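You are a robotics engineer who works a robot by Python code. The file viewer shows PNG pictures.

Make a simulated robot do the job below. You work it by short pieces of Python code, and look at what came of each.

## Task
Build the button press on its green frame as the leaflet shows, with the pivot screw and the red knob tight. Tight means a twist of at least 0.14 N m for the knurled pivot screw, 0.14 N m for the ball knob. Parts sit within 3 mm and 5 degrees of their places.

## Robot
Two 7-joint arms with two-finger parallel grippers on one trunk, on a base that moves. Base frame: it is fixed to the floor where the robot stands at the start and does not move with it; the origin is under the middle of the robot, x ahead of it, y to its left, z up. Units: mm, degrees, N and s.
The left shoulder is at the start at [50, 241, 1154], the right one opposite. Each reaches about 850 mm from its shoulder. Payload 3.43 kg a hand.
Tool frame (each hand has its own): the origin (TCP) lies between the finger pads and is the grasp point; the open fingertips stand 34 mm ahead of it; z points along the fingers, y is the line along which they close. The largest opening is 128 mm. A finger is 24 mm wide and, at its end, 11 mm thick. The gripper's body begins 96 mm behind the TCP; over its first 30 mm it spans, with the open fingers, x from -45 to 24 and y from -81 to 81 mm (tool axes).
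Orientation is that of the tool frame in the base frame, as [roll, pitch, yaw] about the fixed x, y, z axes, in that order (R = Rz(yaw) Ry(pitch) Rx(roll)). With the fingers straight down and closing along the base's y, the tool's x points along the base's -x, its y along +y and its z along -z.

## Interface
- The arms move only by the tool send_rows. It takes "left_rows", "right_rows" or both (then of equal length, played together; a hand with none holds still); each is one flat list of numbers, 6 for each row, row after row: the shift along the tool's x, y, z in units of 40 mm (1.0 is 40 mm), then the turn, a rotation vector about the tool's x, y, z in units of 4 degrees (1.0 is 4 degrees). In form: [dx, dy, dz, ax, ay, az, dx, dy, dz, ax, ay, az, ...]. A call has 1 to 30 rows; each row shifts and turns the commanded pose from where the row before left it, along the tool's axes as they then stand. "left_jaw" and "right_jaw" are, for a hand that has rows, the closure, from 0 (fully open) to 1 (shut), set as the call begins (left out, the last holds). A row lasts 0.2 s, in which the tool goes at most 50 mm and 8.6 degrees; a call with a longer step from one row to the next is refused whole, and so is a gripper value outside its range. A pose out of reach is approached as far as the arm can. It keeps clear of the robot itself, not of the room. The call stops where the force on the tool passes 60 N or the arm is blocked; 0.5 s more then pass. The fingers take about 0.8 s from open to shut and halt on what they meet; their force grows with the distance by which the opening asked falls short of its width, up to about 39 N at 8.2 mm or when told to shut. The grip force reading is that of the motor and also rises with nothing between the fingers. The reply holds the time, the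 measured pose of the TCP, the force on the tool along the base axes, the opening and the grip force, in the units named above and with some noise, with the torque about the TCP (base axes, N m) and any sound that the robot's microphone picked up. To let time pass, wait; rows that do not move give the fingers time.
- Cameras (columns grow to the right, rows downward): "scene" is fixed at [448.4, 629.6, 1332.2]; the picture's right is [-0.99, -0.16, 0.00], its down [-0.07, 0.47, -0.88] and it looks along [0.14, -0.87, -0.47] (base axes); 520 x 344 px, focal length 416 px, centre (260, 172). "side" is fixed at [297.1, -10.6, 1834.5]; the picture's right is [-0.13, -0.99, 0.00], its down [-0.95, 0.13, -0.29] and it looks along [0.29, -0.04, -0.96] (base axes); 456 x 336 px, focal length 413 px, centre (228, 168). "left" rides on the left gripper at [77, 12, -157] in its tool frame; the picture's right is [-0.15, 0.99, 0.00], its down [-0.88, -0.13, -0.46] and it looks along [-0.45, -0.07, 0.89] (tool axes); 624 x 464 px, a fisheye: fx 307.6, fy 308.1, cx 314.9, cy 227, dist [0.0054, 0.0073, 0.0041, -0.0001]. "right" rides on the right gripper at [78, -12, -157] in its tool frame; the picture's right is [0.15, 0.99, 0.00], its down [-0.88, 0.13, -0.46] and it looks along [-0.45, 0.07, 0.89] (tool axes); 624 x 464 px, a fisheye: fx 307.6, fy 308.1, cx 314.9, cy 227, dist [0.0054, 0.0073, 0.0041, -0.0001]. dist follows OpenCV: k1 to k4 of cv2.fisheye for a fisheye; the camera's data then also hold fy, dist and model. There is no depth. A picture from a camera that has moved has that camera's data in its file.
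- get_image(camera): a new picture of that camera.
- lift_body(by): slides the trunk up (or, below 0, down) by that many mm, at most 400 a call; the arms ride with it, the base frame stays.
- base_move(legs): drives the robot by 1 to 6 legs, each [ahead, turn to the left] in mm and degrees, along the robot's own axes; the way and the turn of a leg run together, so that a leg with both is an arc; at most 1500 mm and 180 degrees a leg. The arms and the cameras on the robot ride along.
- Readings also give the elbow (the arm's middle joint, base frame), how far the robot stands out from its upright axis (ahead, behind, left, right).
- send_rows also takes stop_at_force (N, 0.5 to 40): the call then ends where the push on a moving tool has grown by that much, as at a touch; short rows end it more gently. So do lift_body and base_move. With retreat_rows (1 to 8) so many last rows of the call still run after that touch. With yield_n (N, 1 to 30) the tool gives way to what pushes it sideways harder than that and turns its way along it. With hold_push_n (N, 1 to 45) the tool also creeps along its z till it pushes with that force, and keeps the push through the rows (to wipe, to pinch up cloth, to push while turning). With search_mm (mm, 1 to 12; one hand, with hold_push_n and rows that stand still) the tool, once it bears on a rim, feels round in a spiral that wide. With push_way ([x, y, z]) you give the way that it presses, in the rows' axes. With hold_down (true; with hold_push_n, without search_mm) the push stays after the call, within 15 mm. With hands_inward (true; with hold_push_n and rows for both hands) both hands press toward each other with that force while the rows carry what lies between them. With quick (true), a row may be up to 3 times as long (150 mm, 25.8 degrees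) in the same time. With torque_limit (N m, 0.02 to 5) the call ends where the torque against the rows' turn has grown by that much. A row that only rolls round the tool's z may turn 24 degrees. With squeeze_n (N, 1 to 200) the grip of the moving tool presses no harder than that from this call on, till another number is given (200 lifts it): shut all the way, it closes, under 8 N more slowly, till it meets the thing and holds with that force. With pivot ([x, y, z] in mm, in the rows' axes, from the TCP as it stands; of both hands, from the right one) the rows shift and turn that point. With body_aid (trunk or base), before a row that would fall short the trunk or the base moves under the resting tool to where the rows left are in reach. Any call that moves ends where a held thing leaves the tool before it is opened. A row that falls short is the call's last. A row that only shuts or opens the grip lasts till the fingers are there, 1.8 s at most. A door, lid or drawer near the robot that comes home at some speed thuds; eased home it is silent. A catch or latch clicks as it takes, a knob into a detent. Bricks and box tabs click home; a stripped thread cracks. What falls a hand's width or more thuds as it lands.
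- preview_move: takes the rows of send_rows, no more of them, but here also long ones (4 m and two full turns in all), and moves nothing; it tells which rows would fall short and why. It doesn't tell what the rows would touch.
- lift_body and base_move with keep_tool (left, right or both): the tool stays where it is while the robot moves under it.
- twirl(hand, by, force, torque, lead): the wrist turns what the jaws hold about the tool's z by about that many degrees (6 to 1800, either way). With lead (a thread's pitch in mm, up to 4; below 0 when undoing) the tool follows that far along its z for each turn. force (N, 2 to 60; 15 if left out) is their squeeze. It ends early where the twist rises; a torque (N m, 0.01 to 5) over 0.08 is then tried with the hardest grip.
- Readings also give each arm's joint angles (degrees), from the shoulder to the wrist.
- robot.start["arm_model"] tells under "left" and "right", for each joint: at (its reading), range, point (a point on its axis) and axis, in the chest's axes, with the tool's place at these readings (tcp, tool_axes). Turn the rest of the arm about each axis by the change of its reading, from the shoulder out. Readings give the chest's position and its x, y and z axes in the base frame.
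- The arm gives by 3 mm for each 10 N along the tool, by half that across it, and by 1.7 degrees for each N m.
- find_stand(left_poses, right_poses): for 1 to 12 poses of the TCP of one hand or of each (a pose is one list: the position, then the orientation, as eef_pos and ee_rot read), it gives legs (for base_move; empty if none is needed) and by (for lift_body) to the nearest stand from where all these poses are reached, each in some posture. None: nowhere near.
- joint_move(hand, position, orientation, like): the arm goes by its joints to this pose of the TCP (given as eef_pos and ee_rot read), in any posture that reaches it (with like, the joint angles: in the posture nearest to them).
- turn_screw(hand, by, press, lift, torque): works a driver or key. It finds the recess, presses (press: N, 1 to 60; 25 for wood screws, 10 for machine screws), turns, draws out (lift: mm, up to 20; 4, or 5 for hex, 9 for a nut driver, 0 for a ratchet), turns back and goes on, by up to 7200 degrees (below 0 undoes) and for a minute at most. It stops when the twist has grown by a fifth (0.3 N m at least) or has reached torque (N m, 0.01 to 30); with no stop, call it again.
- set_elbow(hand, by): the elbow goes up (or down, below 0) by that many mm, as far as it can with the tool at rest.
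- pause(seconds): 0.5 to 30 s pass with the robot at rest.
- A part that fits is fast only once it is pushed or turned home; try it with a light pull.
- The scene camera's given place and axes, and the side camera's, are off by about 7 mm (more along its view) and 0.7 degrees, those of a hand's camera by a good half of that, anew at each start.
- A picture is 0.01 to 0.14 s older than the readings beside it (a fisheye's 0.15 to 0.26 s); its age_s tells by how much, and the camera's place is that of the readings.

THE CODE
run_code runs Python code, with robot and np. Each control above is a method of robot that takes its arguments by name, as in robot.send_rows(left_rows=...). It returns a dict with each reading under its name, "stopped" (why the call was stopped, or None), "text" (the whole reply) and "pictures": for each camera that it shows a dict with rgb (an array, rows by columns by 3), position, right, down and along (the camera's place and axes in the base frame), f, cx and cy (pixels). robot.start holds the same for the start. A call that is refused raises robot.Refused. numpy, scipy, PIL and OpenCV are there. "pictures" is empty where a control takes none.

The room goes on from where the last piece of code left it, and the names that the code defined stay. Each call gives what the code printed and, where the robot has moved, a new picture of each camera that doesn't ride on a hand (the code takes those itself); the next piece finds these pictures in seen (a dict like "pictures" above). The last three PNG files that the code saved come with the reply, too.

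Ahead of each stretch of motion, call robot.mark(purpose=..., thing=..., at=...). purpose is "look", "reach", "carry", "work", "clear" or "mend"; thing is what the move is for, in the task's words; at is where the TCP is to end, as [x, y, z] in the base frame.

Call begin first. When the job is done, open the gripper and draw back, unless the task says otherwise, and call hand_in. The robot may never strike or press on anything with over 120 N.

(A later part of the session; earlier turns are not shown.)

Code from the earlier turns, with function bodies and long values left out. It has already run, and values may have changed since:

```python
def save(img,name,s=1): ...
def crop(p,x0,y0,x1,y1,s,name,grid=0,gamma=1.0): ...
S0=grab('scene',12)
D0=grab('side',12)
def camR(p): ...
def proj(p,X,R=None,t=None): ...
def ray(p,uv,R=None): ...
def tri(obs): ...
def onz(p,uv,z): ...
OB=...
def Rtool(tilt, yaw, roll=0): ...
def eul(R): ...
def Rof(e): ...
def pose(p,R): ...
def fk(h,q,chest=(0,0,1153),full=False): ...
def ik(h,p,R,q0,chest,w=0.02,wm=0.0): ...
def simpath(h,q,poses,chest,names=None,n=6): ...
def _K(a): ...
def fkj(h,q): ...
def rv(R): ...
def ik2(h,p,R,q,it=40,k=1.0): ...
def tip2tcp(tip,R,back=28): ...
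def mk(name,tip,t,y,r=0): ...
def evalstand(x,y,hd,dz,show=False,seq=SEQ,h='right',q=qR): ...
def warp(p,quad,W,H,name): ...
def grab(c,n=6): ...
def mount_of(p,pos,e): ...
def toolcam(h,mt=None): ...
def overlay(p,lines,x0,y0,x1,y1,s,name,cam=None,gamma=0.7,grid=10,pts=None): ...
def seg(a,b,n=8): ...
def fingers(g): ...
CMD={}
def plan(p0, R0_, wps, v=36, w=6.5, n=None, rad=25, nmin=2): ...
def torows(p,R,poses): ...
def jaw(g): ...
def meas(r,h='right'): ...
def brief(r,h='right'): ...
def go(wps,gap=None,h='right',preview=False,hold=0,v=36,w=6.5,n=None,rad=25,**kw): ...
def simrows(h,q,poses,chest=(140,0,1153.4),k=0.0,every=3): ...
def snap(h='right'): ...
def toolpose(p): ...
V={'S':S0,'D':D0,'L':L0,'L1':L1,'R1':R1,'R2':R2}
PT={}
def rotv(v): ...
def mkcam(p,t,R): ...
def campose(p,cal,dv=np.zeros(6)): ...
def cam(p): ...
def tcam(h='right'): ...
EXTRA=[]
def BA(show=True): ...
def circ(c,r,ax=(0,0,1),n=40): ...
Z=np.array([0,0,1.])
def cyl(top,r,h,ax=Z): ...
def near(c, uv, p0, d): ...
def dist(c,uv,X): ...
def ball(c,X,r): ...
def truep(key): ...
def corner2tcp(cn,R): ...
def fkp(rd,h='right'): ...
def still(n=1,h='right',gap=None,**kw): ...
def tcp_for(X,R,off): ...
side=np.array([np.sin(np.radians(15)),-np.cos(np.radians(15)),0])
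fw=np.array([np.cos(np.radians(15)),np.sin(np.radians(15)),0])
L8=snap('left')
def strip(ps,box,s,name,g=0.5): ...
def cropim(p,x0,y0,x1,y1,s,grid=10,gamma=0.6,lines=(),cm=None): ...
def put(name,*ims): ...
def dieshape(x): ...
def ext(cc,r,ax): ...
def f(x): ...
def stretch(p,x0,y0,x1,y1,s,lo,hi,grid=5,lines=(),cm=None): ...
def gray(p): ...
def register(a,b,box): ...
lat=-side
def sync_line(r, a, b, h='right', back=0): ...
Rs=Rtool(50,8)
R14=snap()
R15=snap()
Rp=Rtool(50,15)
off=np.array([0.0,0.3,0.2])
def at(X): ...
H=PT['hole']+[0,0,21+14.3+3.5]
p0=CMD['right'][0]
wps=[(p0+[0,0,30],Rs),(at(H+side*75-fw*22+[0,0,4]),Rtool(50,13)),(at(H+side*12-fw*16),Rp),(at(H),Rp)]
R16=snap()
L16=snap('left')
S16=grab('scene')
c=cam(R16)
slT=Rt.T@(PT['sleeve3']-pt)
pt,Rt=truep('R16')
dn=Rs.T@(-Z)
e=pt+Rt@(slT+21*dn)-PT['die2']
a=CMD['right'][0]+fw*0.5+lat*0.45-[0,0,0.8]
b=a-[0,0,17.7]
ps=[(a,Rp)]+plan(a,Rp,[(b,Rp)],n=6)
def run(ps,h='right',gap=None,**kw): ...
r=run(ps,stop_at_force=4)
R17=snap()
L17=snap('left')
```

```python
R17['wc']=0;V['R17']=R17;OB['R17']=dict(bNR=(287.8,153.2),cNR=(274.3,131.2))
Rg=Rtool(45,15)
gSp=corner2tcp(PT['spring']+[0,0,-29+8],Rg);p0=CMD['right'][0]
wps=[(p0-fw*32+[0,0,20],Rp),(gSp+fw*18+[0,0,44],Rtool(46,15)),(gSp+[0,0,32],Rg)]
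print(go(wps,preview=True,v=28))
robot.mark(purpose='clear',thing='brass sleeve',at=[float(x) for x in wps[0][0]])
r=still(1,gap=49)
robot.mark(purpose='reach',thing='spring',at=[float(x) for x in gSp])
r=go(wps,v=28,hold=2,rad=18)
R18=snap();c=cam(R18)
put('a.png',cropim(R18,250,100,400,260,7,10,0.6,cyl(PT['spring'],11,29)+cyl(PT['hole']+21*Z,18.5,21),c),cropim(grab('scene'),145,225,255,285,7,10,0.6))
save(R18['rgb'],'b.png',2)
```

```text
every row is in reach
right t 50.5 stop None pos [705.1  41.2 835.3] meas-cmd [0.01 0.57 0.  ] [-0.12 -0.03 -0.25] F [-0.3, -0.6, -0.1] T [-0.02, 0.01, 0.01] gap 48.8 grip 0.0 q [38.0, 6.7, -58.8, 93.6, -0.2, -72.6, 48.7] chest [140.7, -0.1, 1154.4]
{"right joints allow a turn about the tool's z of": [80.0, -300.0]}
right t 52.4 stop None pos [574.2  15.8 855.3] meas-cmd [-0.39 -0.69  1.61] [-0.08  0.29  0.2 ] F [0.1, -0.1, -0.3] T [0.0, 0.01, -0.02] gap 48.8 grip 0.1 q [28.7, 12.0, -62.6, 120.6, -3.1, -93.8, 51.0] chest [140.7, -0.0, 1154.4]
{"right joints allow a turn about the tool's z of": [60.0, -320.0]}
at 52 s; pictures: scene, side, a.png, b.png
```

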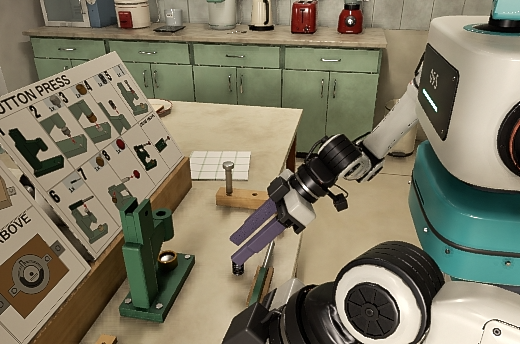

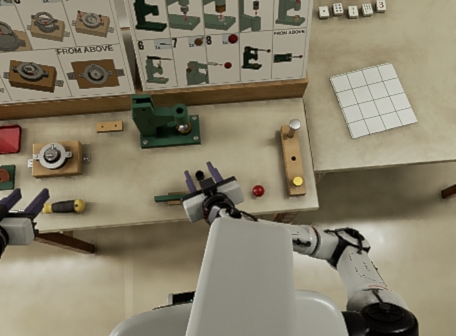

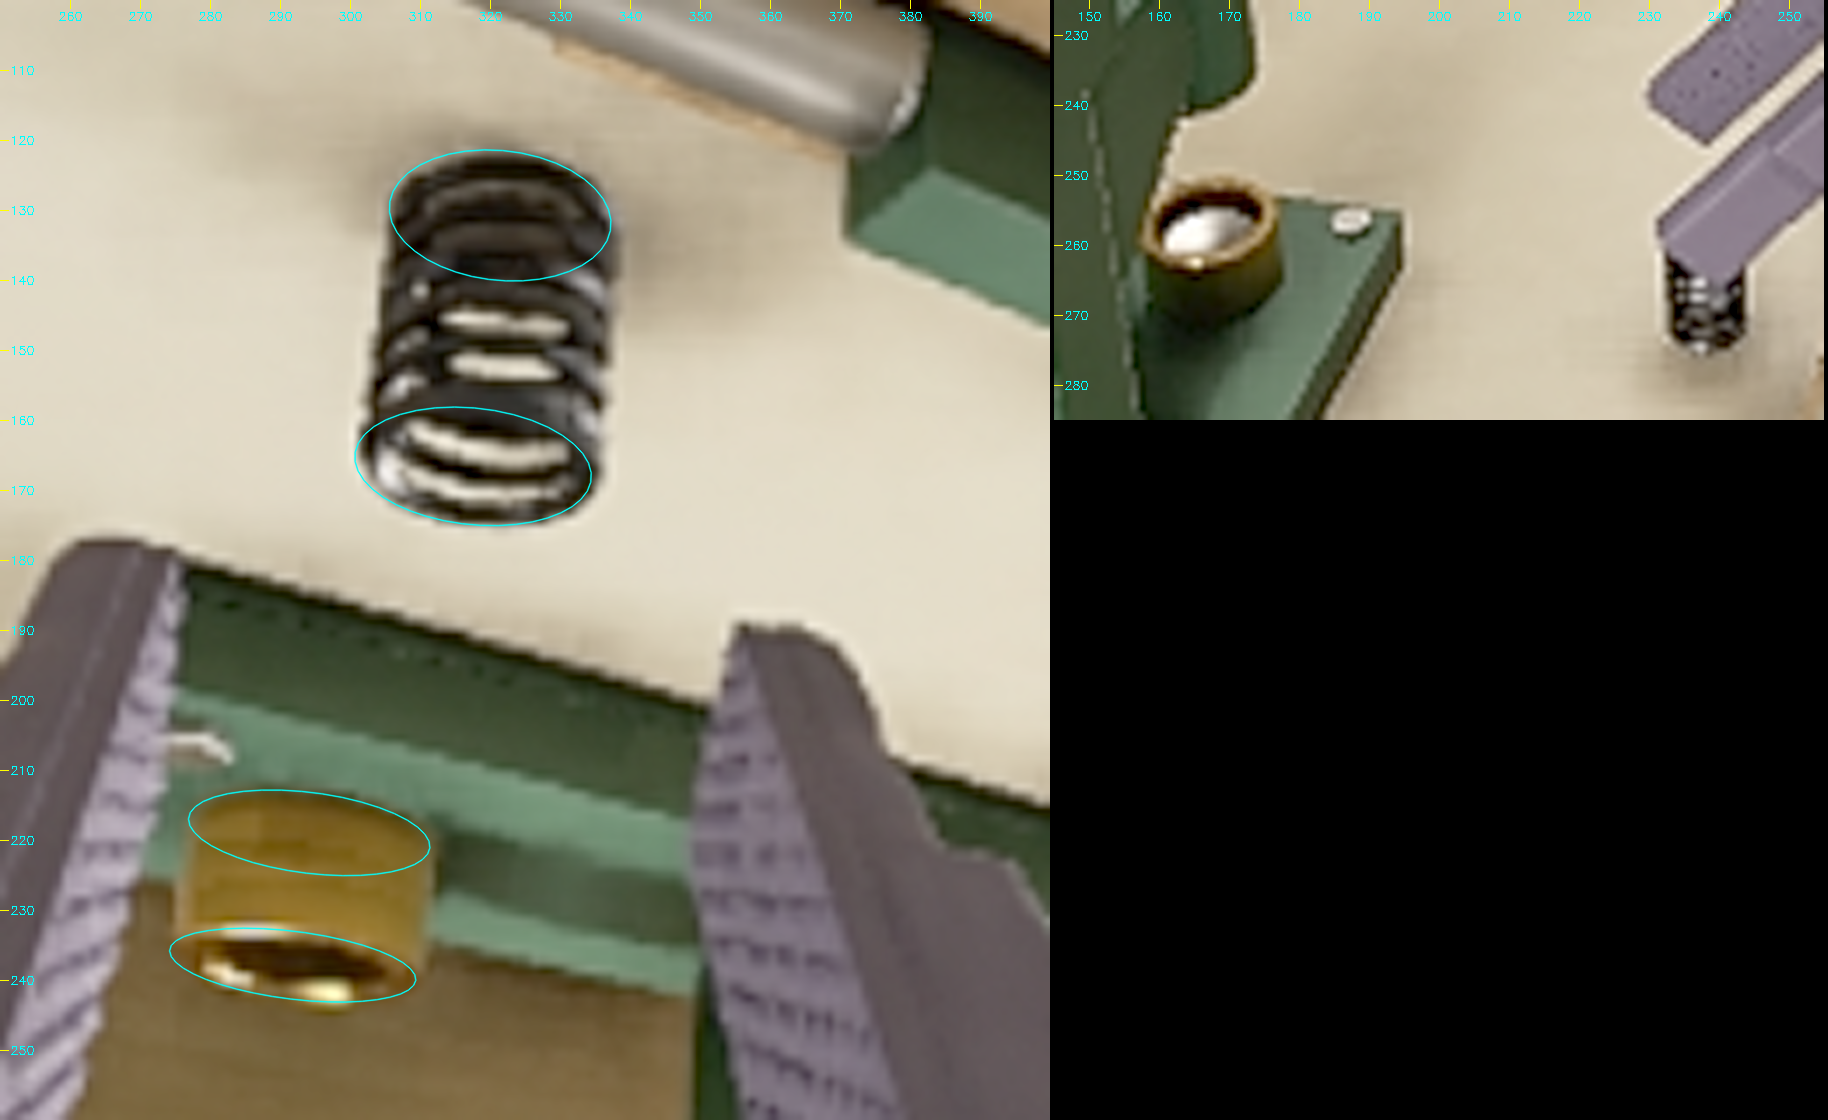

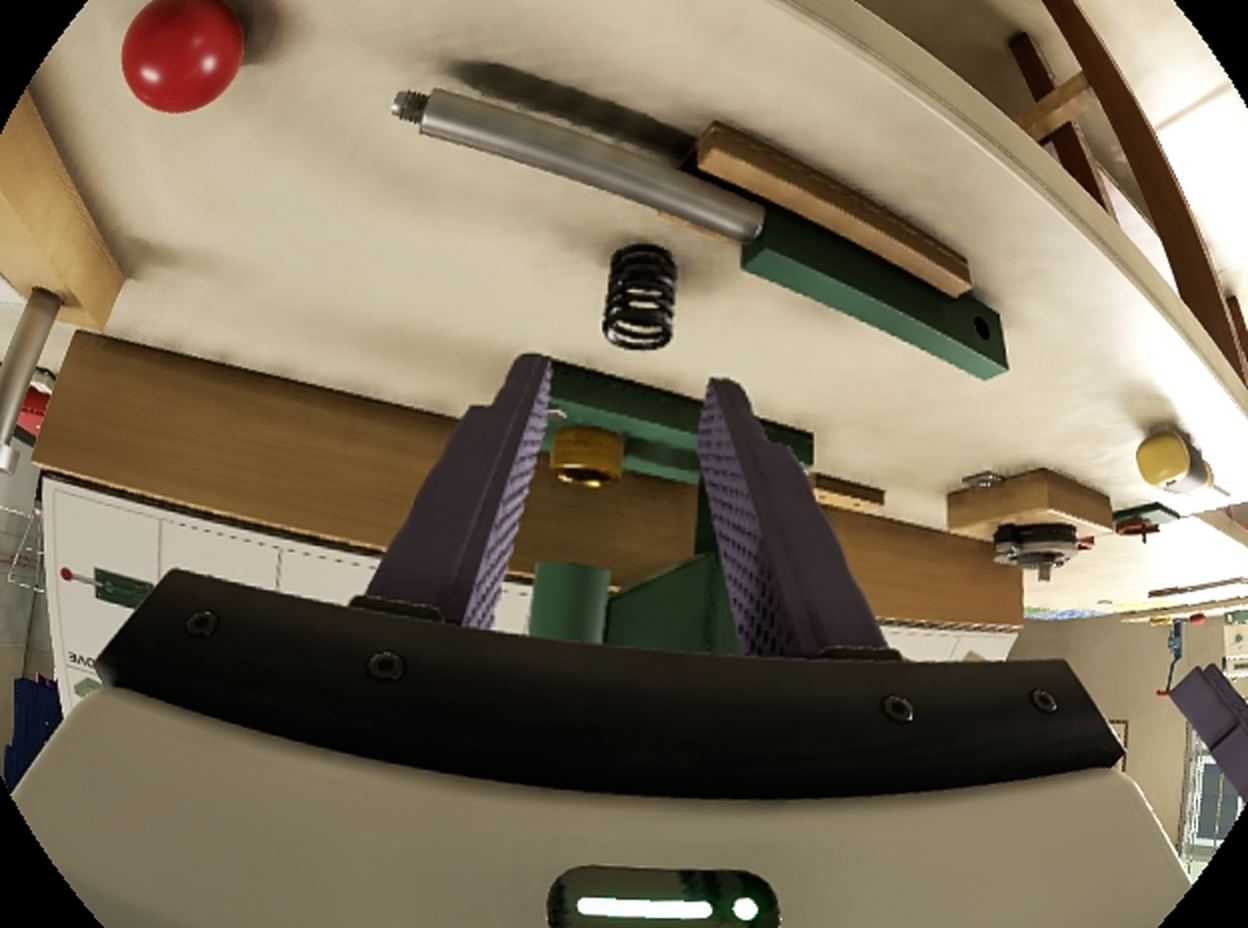

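```python
V['R18']=R18;OB['R18']=dict(spring=(318.5,166.6),sleeve4=(292.5,238.2));OB['S']['sleeve4']=(167.2,256.8)
EXTRA.append(lambda pt:(pt['sleeve4']-pt['hole']-[0,0,21])/0.4)
BA(False);off=truep('R18')[0]-CMD['right'][0];print(off,PT['spring'],PT['hole'])
gSp=corner2tcp(PT['spring']+[0,0,-29+8],Rg)-off
put('b.png',cropim(R18,185,30,245,80,12,5,0.6),cropim(R18,350,80,520,200,6,10,0.5))
r=go([(gSp,Rg)],v=16,hold=2,gap=38)
R19=snap();c=cam(R19)
put('a.png',cropim(R19,270,140,370,260,8,10,0.6,cyl(PT['spring'],11,29),c),cropim(R19,360,110,560,260,5,10,0.5))
```

```text
[ 0.05 -0.72  1.27] [589.53  20.61 810.09] [722.71  45.26 800.45]
right t 54.1 stop None pos [574.9  15.5 821.4] meas-cmd [ 0.45 -1.81  1.06] [-0.15  0.27  0.13] F [-0.3, 0.1, 0.6] T [-0.03, -0.02, 0.0] gap 37.7 grip 0.1 q [26.0, 13.3, -64.2, 117.2, -5.7, -88.1, 52.5] chest [140.7, -0.1, 1154.4]
{"right joints allow a turn about the tool's z of": [60.0, -300.0]}
at 54 s; pictures: scene, side, b.png, a.png
```

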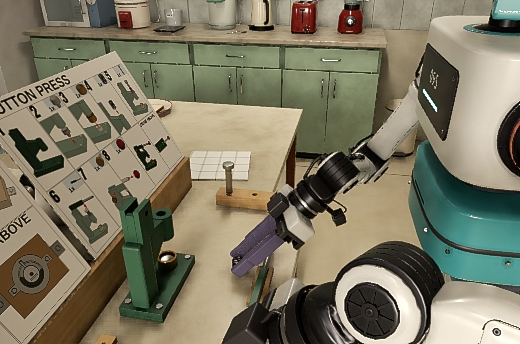

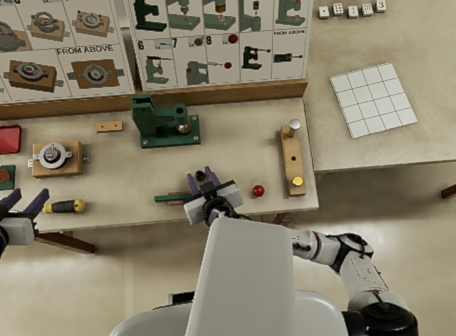

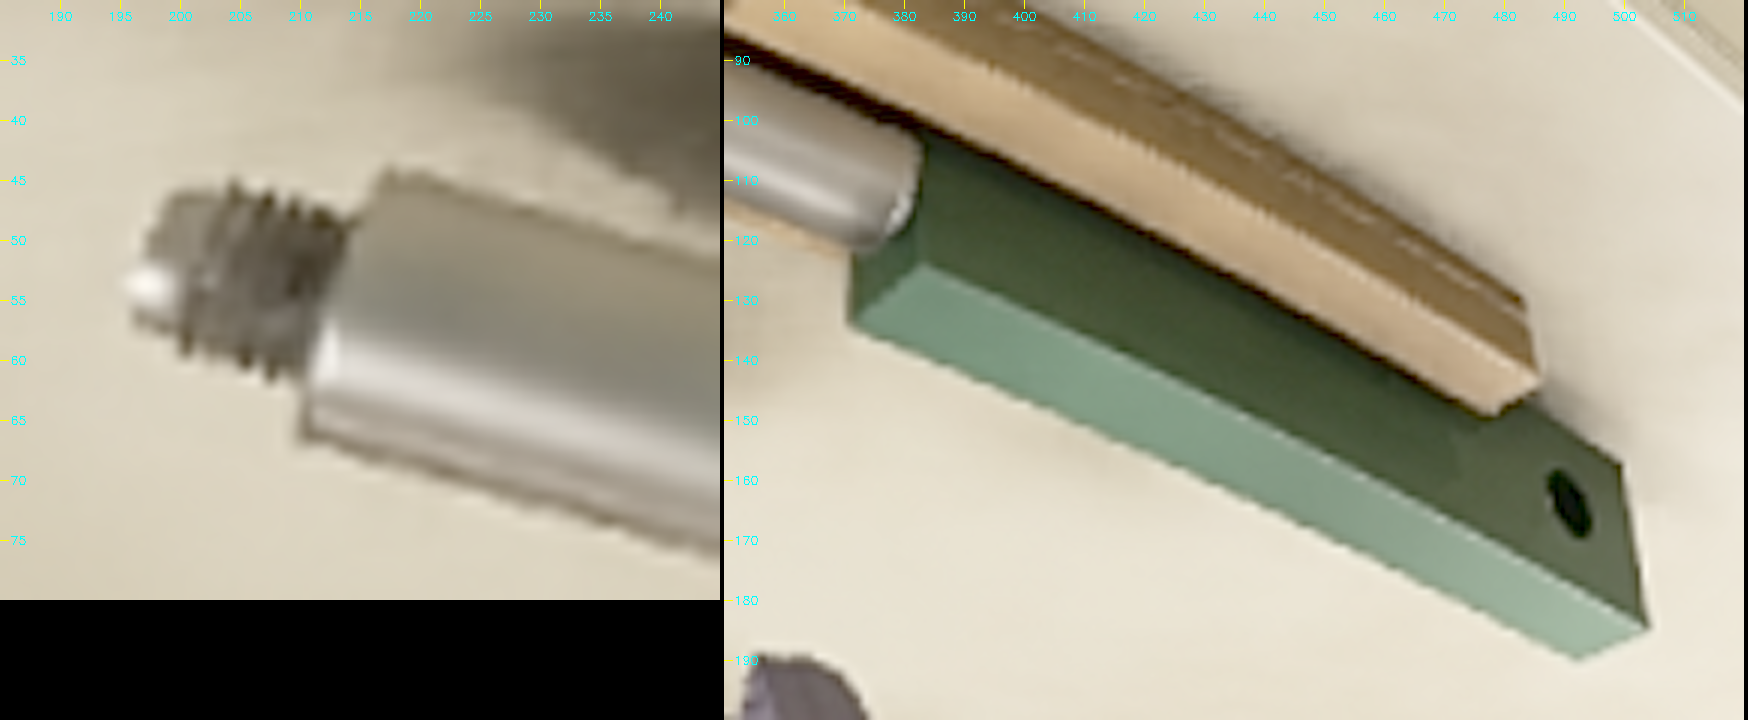

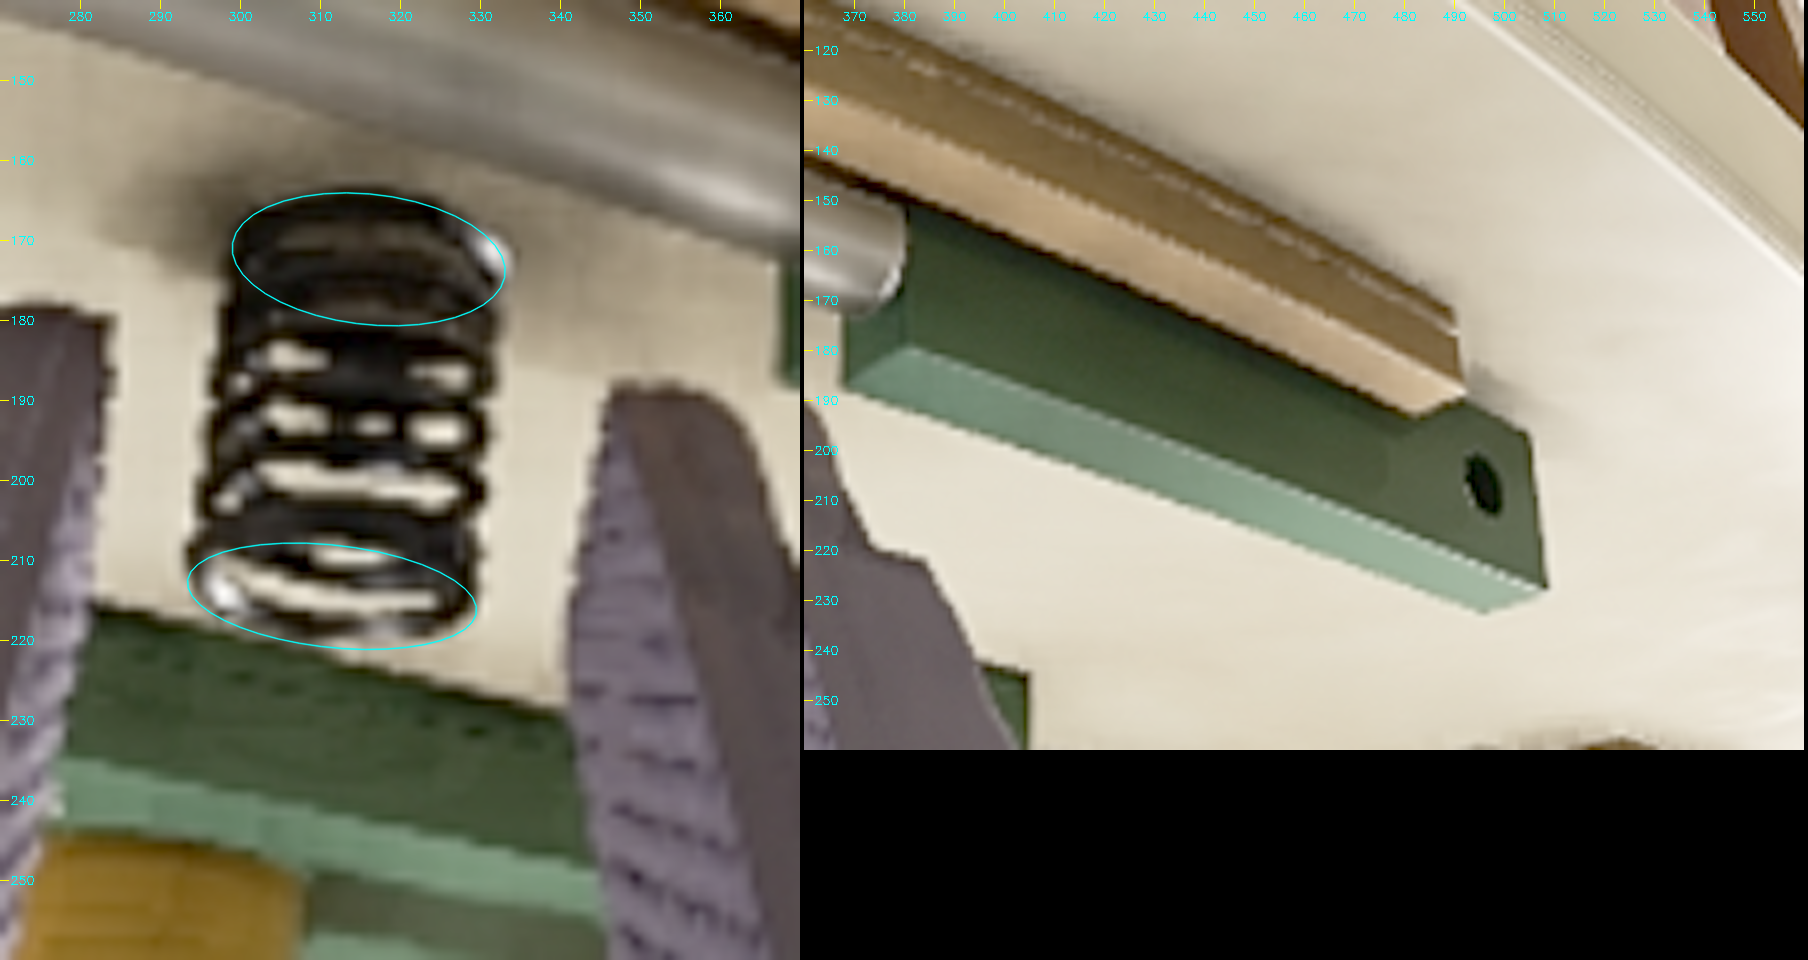

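```python
OB['R18'].update(lA=(383,123.8),lB=(370.7,133.8),lC=(504.3,184.5),lD=(492.3,190),lE=(499.7,157.3),lH=(490.8,164),tip=(197.3,51.5),rI=(478,149.3),rO=(486,143.8))
V['R19']=R19;OB['R19']=dict(spring=(311.5,213.6),lA=(381,179),lB=(367.8,187.6),lC=(509,227.6),lD=(496.4,232.6),lE=(505,196.6),lH=(496,207),rI=(482.4,193.4),rO=(492.6,188.8))
OB['L1'].update(lA=(259,119),lB=(259.5,125),lC=(328.75,111),lD=(329,118));OB['S'].update(lC=(254.1,310.4),lD=(247.4,309.6),lA=(266.4,267.5),lB=(261,266.9))
r=still(2,gap=0,squeeze_n=10)
R20=snap();print('spring shift',register(R19,R20,(298,160,330,222)),'lever shift',register(R19,R20,(420,150,520,240)))
BA(False);print({k:PT[k] for k in('lA','lB','lC','lD','lE','lH','rI','rO','tip','spring','guide')})
pt,Rt=truep('R19');spT=Rt.T@(PT['spring']-pt);print(spT);spT[1]=0
def at(X): return tcp_for(X,Rg,spT)-np.array([-0.2,0,0.2])
H=PT['guide']+[0,0,28.6+5];p0=CMD['right'][0]
wps=[(p0+[0,0,45],Rg),(at(H-fw*60+[0,0,14]),Rg),(at(H+[0,0,6]-fw*4),Rg),(at(H),Rg)]
print(go(wps,preview=True,v=28))
put('a.png',cropim(R20,270,140,370,260,8,10,0.6))
```

```text
right t 55.7 stop None pos [574.9  15.5 821.3] meas-cmd [ 0.45 -1.81  0.96] [-0.15  0.27  0.13] F [0.7, -0.3, 0.4] T [0.0, 0.01, 0.02] gap 23.5 grip 10.1 q [26.0, 13.3, -64.2, 117.2, -5.7, -88.1, 52.5] chest [140.7, -0.1, 1154.4]
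{"right joints allow a turn about the tool's z of": [60.0, -300.0]}
spring shift [0.66 0.44] lever shift [-0.12  0.1 ]
{'lA': array([531.66,  33.19, 808.56]), 'lB': array([542.05,  32.06, 809.  ]), 'lC': array([537.19, 141.52, 808.21]), 'lD': array([548.24, 140.99, 808.67]), 'lE': array([539.22, 144.73, 783.71]), 'lH': array([537.01, 128.01, 796.72]), 'rI': array([534.09, 111.07, 792.94]), 'rO': array([525.4 , 110.11, 793.45]), 'tip': array([531.59, -64.85, 797.93]), 'spring': array([589.5 ,  20.54, 809.98]), 'guide': array([722.77,  45.3 , 919.84])}
[-2.53 -0.34 19.34]
every row is in reach
at 56 s; pictures: scene, side, a.png
```

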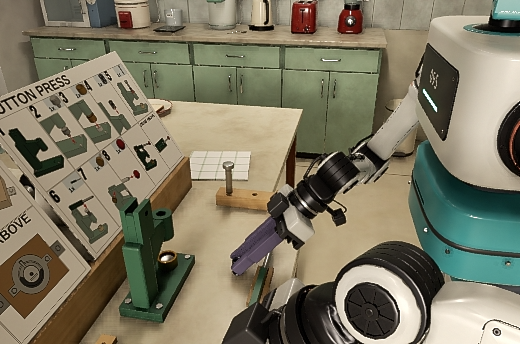

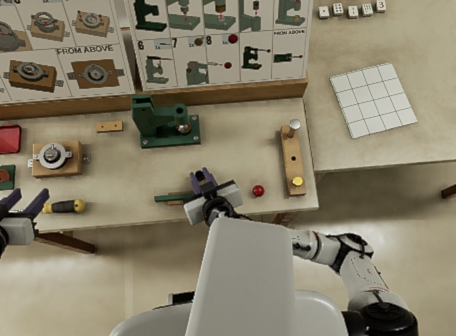

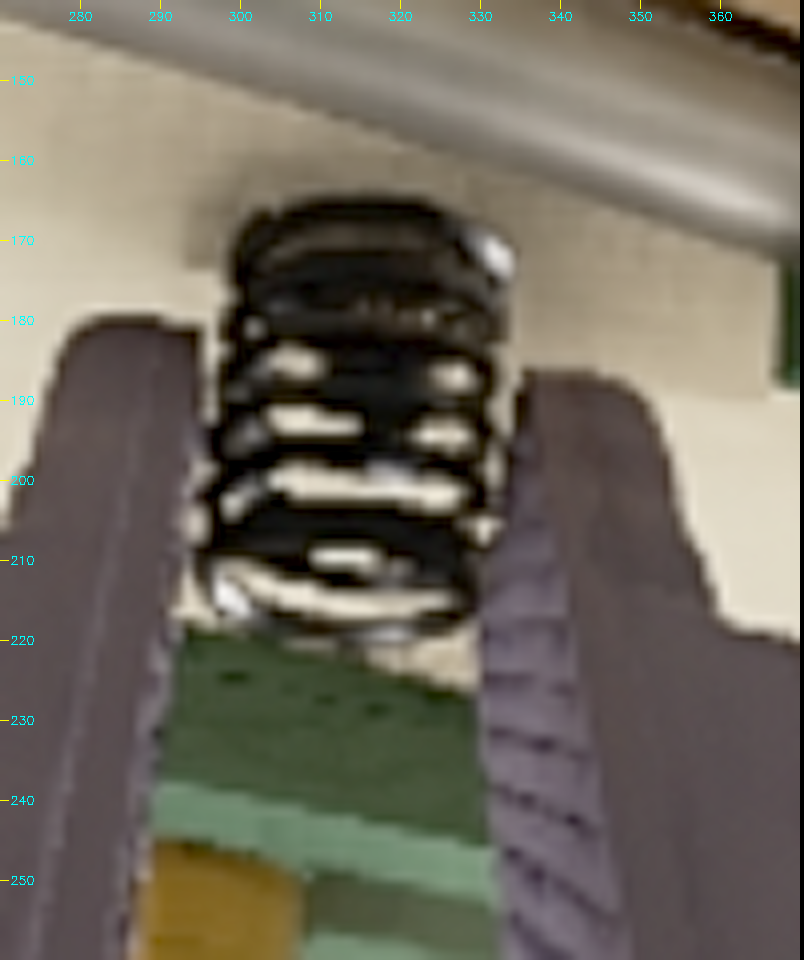

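```python
robot.mark(purpose='carry',thing='spring',at=[float(x) for x in at(PT['guide']+[0,0,28.6])])
r=go(wps,v=28,hold=2,rad=25)
R21=snap();L21=snap('left');S21=grab('scene');c=cam(R21);pt,Rt=R21['tp']
put('a.png',cropim(R21,265,120,375,240,8,10,0.5,cyl(pt+Rt@spT,11,28.6)+[circ(PT['guide'],18.5),circ(PT['guide'],8.5)],c),cropim(S21,140,180,195,235,14,5,0.6))
put('b.png',cropim(R21,240,20,500,300,4,10,0.5),cropim(L21,95,250,175,320,10,10,0.5))
```

```text
right t 58.4 stop None pos [708.5  42.9 967.2] meas-cmd [0.47 1.6  2.07] [-0.17  0.37  0.13] F [0.0, -0.5, -0.5] T [0.0, 0.01, -0.02] gap 23.5 grip 10.1 q [50.1, -0.5, -48.0, 97.7, 11.4, -94.3, 38.9] chest [139.7, 0.7, 1153.1]
{"right joints allow a turn about the tool's z of": [70.0, -280.0]}
at 58 s; pictures: scene, side, a.png, b.png
```

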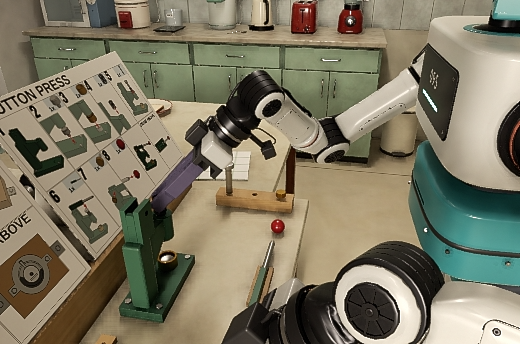

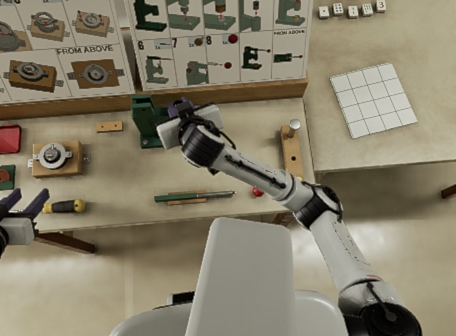

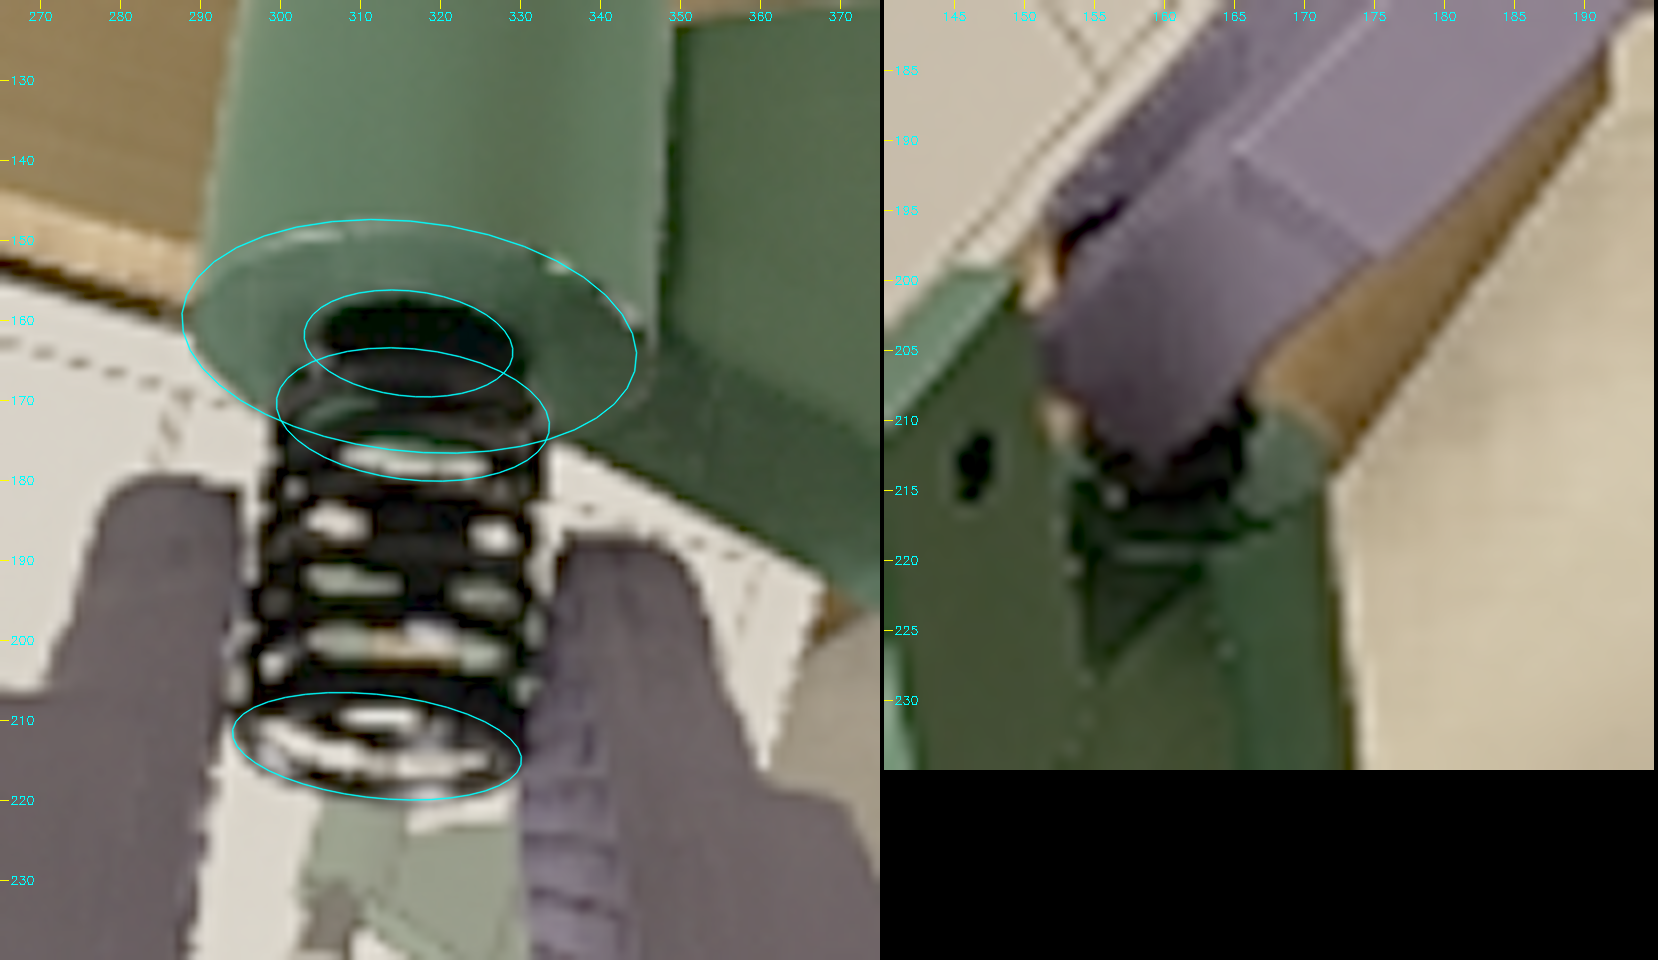

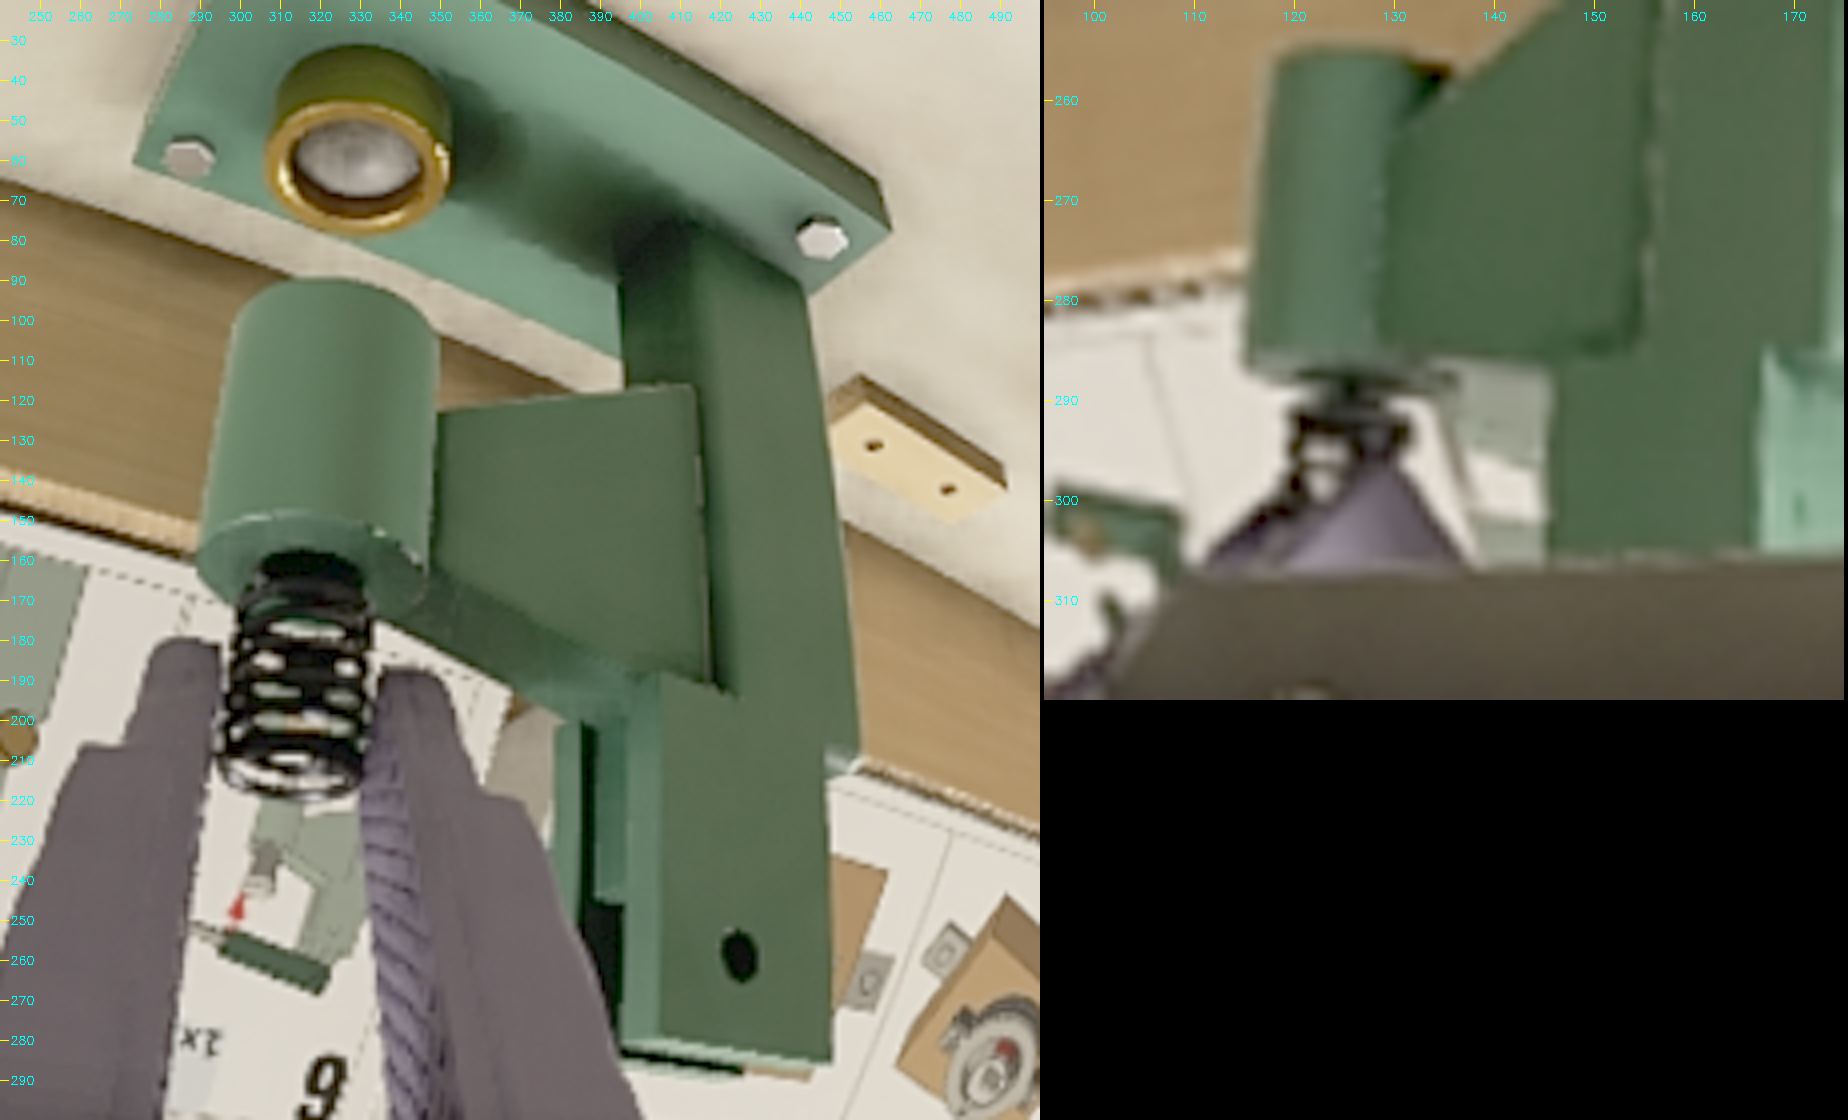

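```python
V['R21']=R21;OB['R21']=dict(guide=(317.9,162.6),sleeve4=(329.5,61.5),bFR=(287,59.8),bNL=(445.7,80.3),cNL=(463,77.8),piv=(425,258.9),fk1=(405.3,278.3),fk2=(448.3,285));BA(False)
pt,Rt=truep('R19');spT=Rt.T@(PT['spring']-pt);spT[1]+=0.4
pt,Rt=truep('R21');dn=Rg.T@(-Z);e=pt+Rt@(spT+28.6*dn)-PT['guide'];print(e,e@fw,e@lat,pt-CMD['right'][0],PT['guide'],PT['piv'],proj(cam(V['R21']),PT['guide']))
put('a.png',cropim(R21,280,140,355,225,10,10,0.5,cyl(pt+Rt@spT,11,28.6)+[circ(PT['guide'],18.5)],cam(R21)),cropim(L21,108,272,148,310,20,5,0.45,cyl(pt+Rt@spT,11,28.6)+[circ(PT['guide'],18.5)],cam(L8)))
```

```text
[0.8  0.2  6.55] 0.8255404648193665 -0.017344567059854567 [0.69 0.33 1.51] [722.59  45.37 919.58] [711.01 122.74 972.56] [[317.82 162.77]]
at 58 s; pictures: a.png
```

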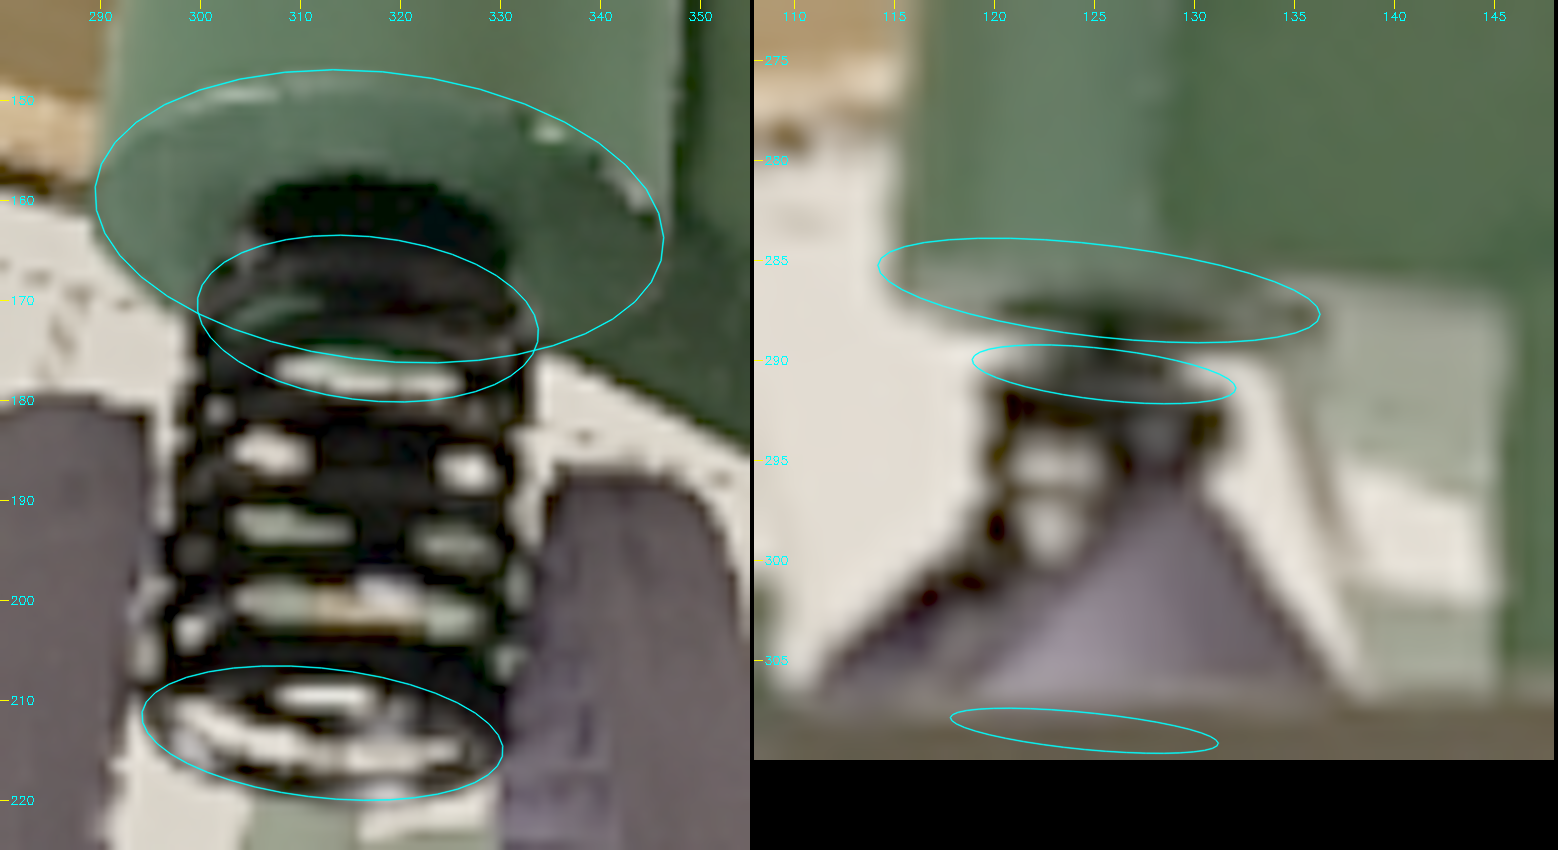

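```python
a=CMD['right'][0]-fw*0.5+lat*0.1-[0,0,1.5];b=a-[0,0,6.0]
r=run([(a,Rg)]+plan(a,Rg,[(b,Rg)],n=4)+[(b,Rg)]*2,stop_at_force=2.5)
if r['stopped']: sync_line(r,a,b)
print('sank',a[2]-CMD['right'][0][2],r.get('right_mean force'))
R22=snap();L22=snap('left')
put('a.png',cropim(R22,280,140,355,225,10,10,0.5),cropim(L22,108,272,148,310,20,5,0.45))
print(register(R21,R22,(296,176,332,222)),register(R21,R22,(400,230,455,290)))
```

```text
right t 60.1 stop stopped in row 6 (right hand): the force on the tool changed by as much as was asked; the commanded pose now lies on the row's line, as far along as the tool got pos [707.4  40.6 960.9] meas-cmd [-0.12 -0.66  3.27] [-0.15  0.27  0.03] F [-0.6, -0.3, 0.5] T [0.01, 0.01, -0.02] gap 23.5 grip 10.4 q [49.5, -0.2, -48.2, 97.9, 11.0, -93.9, 39.1] chest [139.6, 0.7, 1153.1]
{"right joints allow a turn about the tool's z of": [70.0, -280.0], 'stopped in row 6 (right hand)': "the force on the tool changed by as much as was asked; the commanded pose now lies on the row's line, as far along as the tool got"}
sank 2.727830547243343 None
[-0.07  0.01] [-0.7   1.97]
at 60 s; pictures: scene, side, a.png
```

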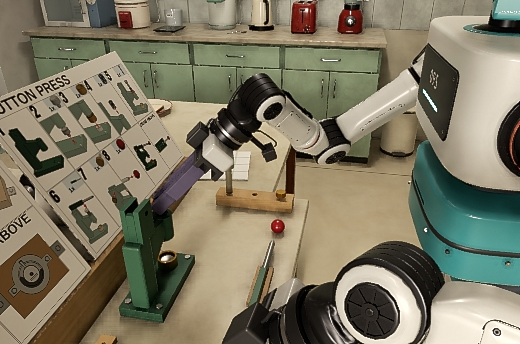

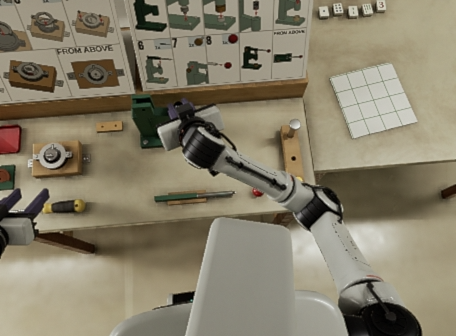

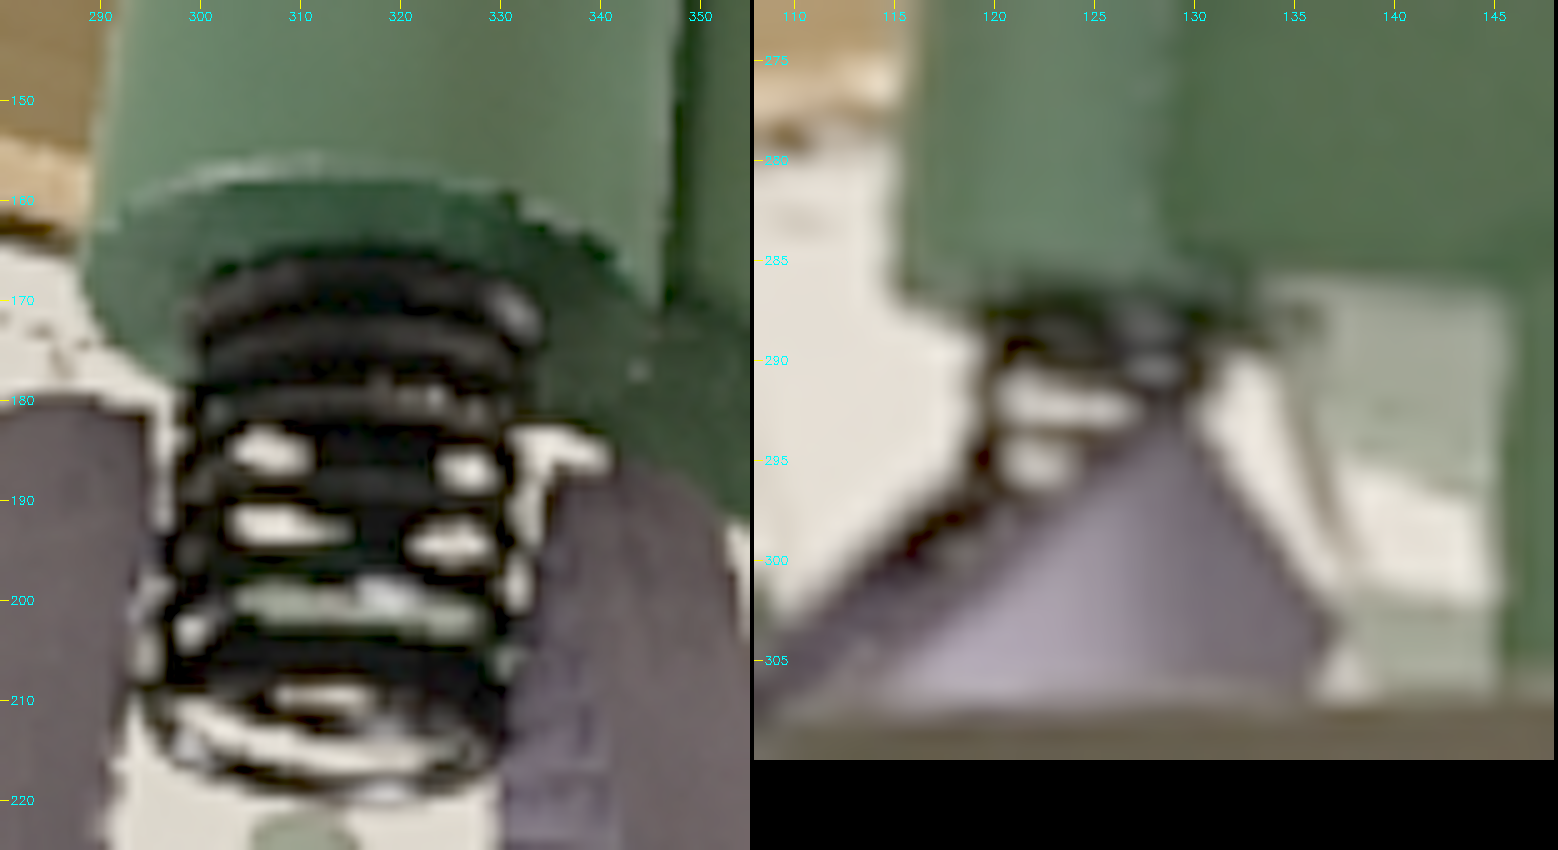

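```python
CMD['right']=(np.array([CMD['right'][0][0],CMD['right'][0][1],959.3]),Rg)
Rr=Rtool(45,5)
gR=corner2tcp(PT['ram']+[0,0,-8.5-3.5],Rr);p0=CMD['right'][0]
wps=[(p0-fw*42+[0,0,16],Rg),(p0-fw*62+[0,-45,14],Rtool(45,13)),(gR+[-6,35,38],Rtool(45,6)),(gR+[-4,0,27],Rr)]
print(go(wps,preview=True,v=32))
robot.mark(purpose='clear',thing='spring',at=[float(x) for x in wps[0][0]])
r=still(1,gap=46,squeeze_n=10)
robot.mark(purpose='reach',thing='ram',at=[float(x) for x in gR])
r=go(wps,v=32,hold=2,rad=18)
R23=snap();L23=snap('left');S23=grab('scene',10);D23=grab('side',10);c=cam(R23)
put('a.png',cropim(R23,270,60,370,220,6,10,0.6,cyl(PT['ram'],14,8.5)+[circ(PT['ram']-77.5*Z,8)],c),cropim(R23,440,100,620,300,5,10,0.6,cyl(PT['guide']+28.6*Z,11,28.6),c))
put('b.png',cropim(S23,140,185,185,230,14,5,0.6,cyl(PT['guide']+28.6*Z,11,28.6),cam(S0)),cropim(D23,160,88,200,128,14,5,0.6,cyl(PT['guide']+28.6*Z,11,28.6),cam(D0)),cropim(L23,108,272,148,310,14,5,0.45))
```

```text
every row is in reach
right t 60.6 stop None pos [707.4  40.6 960.8] meas-cmd [-0.12 -0.66  1.5 ] [-0.15  0.27  0.03] F [0.0, -0.2, 0.4] T [0.0, -0.02, -0.01] gap 46.1 grip 0.0 q [49.5, -0.2, -48.2, 97.9, 11.0, -93.9, 39.1] chest [139.7, 0.7, 1153.1]
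{"right joints allow a turn about the tool's z of": [70.0, -280.0]}
right t 63.5 stop None pos [ 642.7 -232.5  937.9] meas-cmd [-0.52 -0.    2.28] [0.07 0.01 0.27] F [-0.2, -0.7, 0.1] T [-0.01, -0.01, 0.02] gap 46.1 grip 0.1 q [23.0, 37.2, -20.2, 130.5, 26.5, -91.6, 33.6] chest [139.7, 0.7, 1153.4]
{"right joints allow a turn about the tool's z of": [140.0, -240.0]}
at 64 s; pictures: scene, side, a.png, b.png
```

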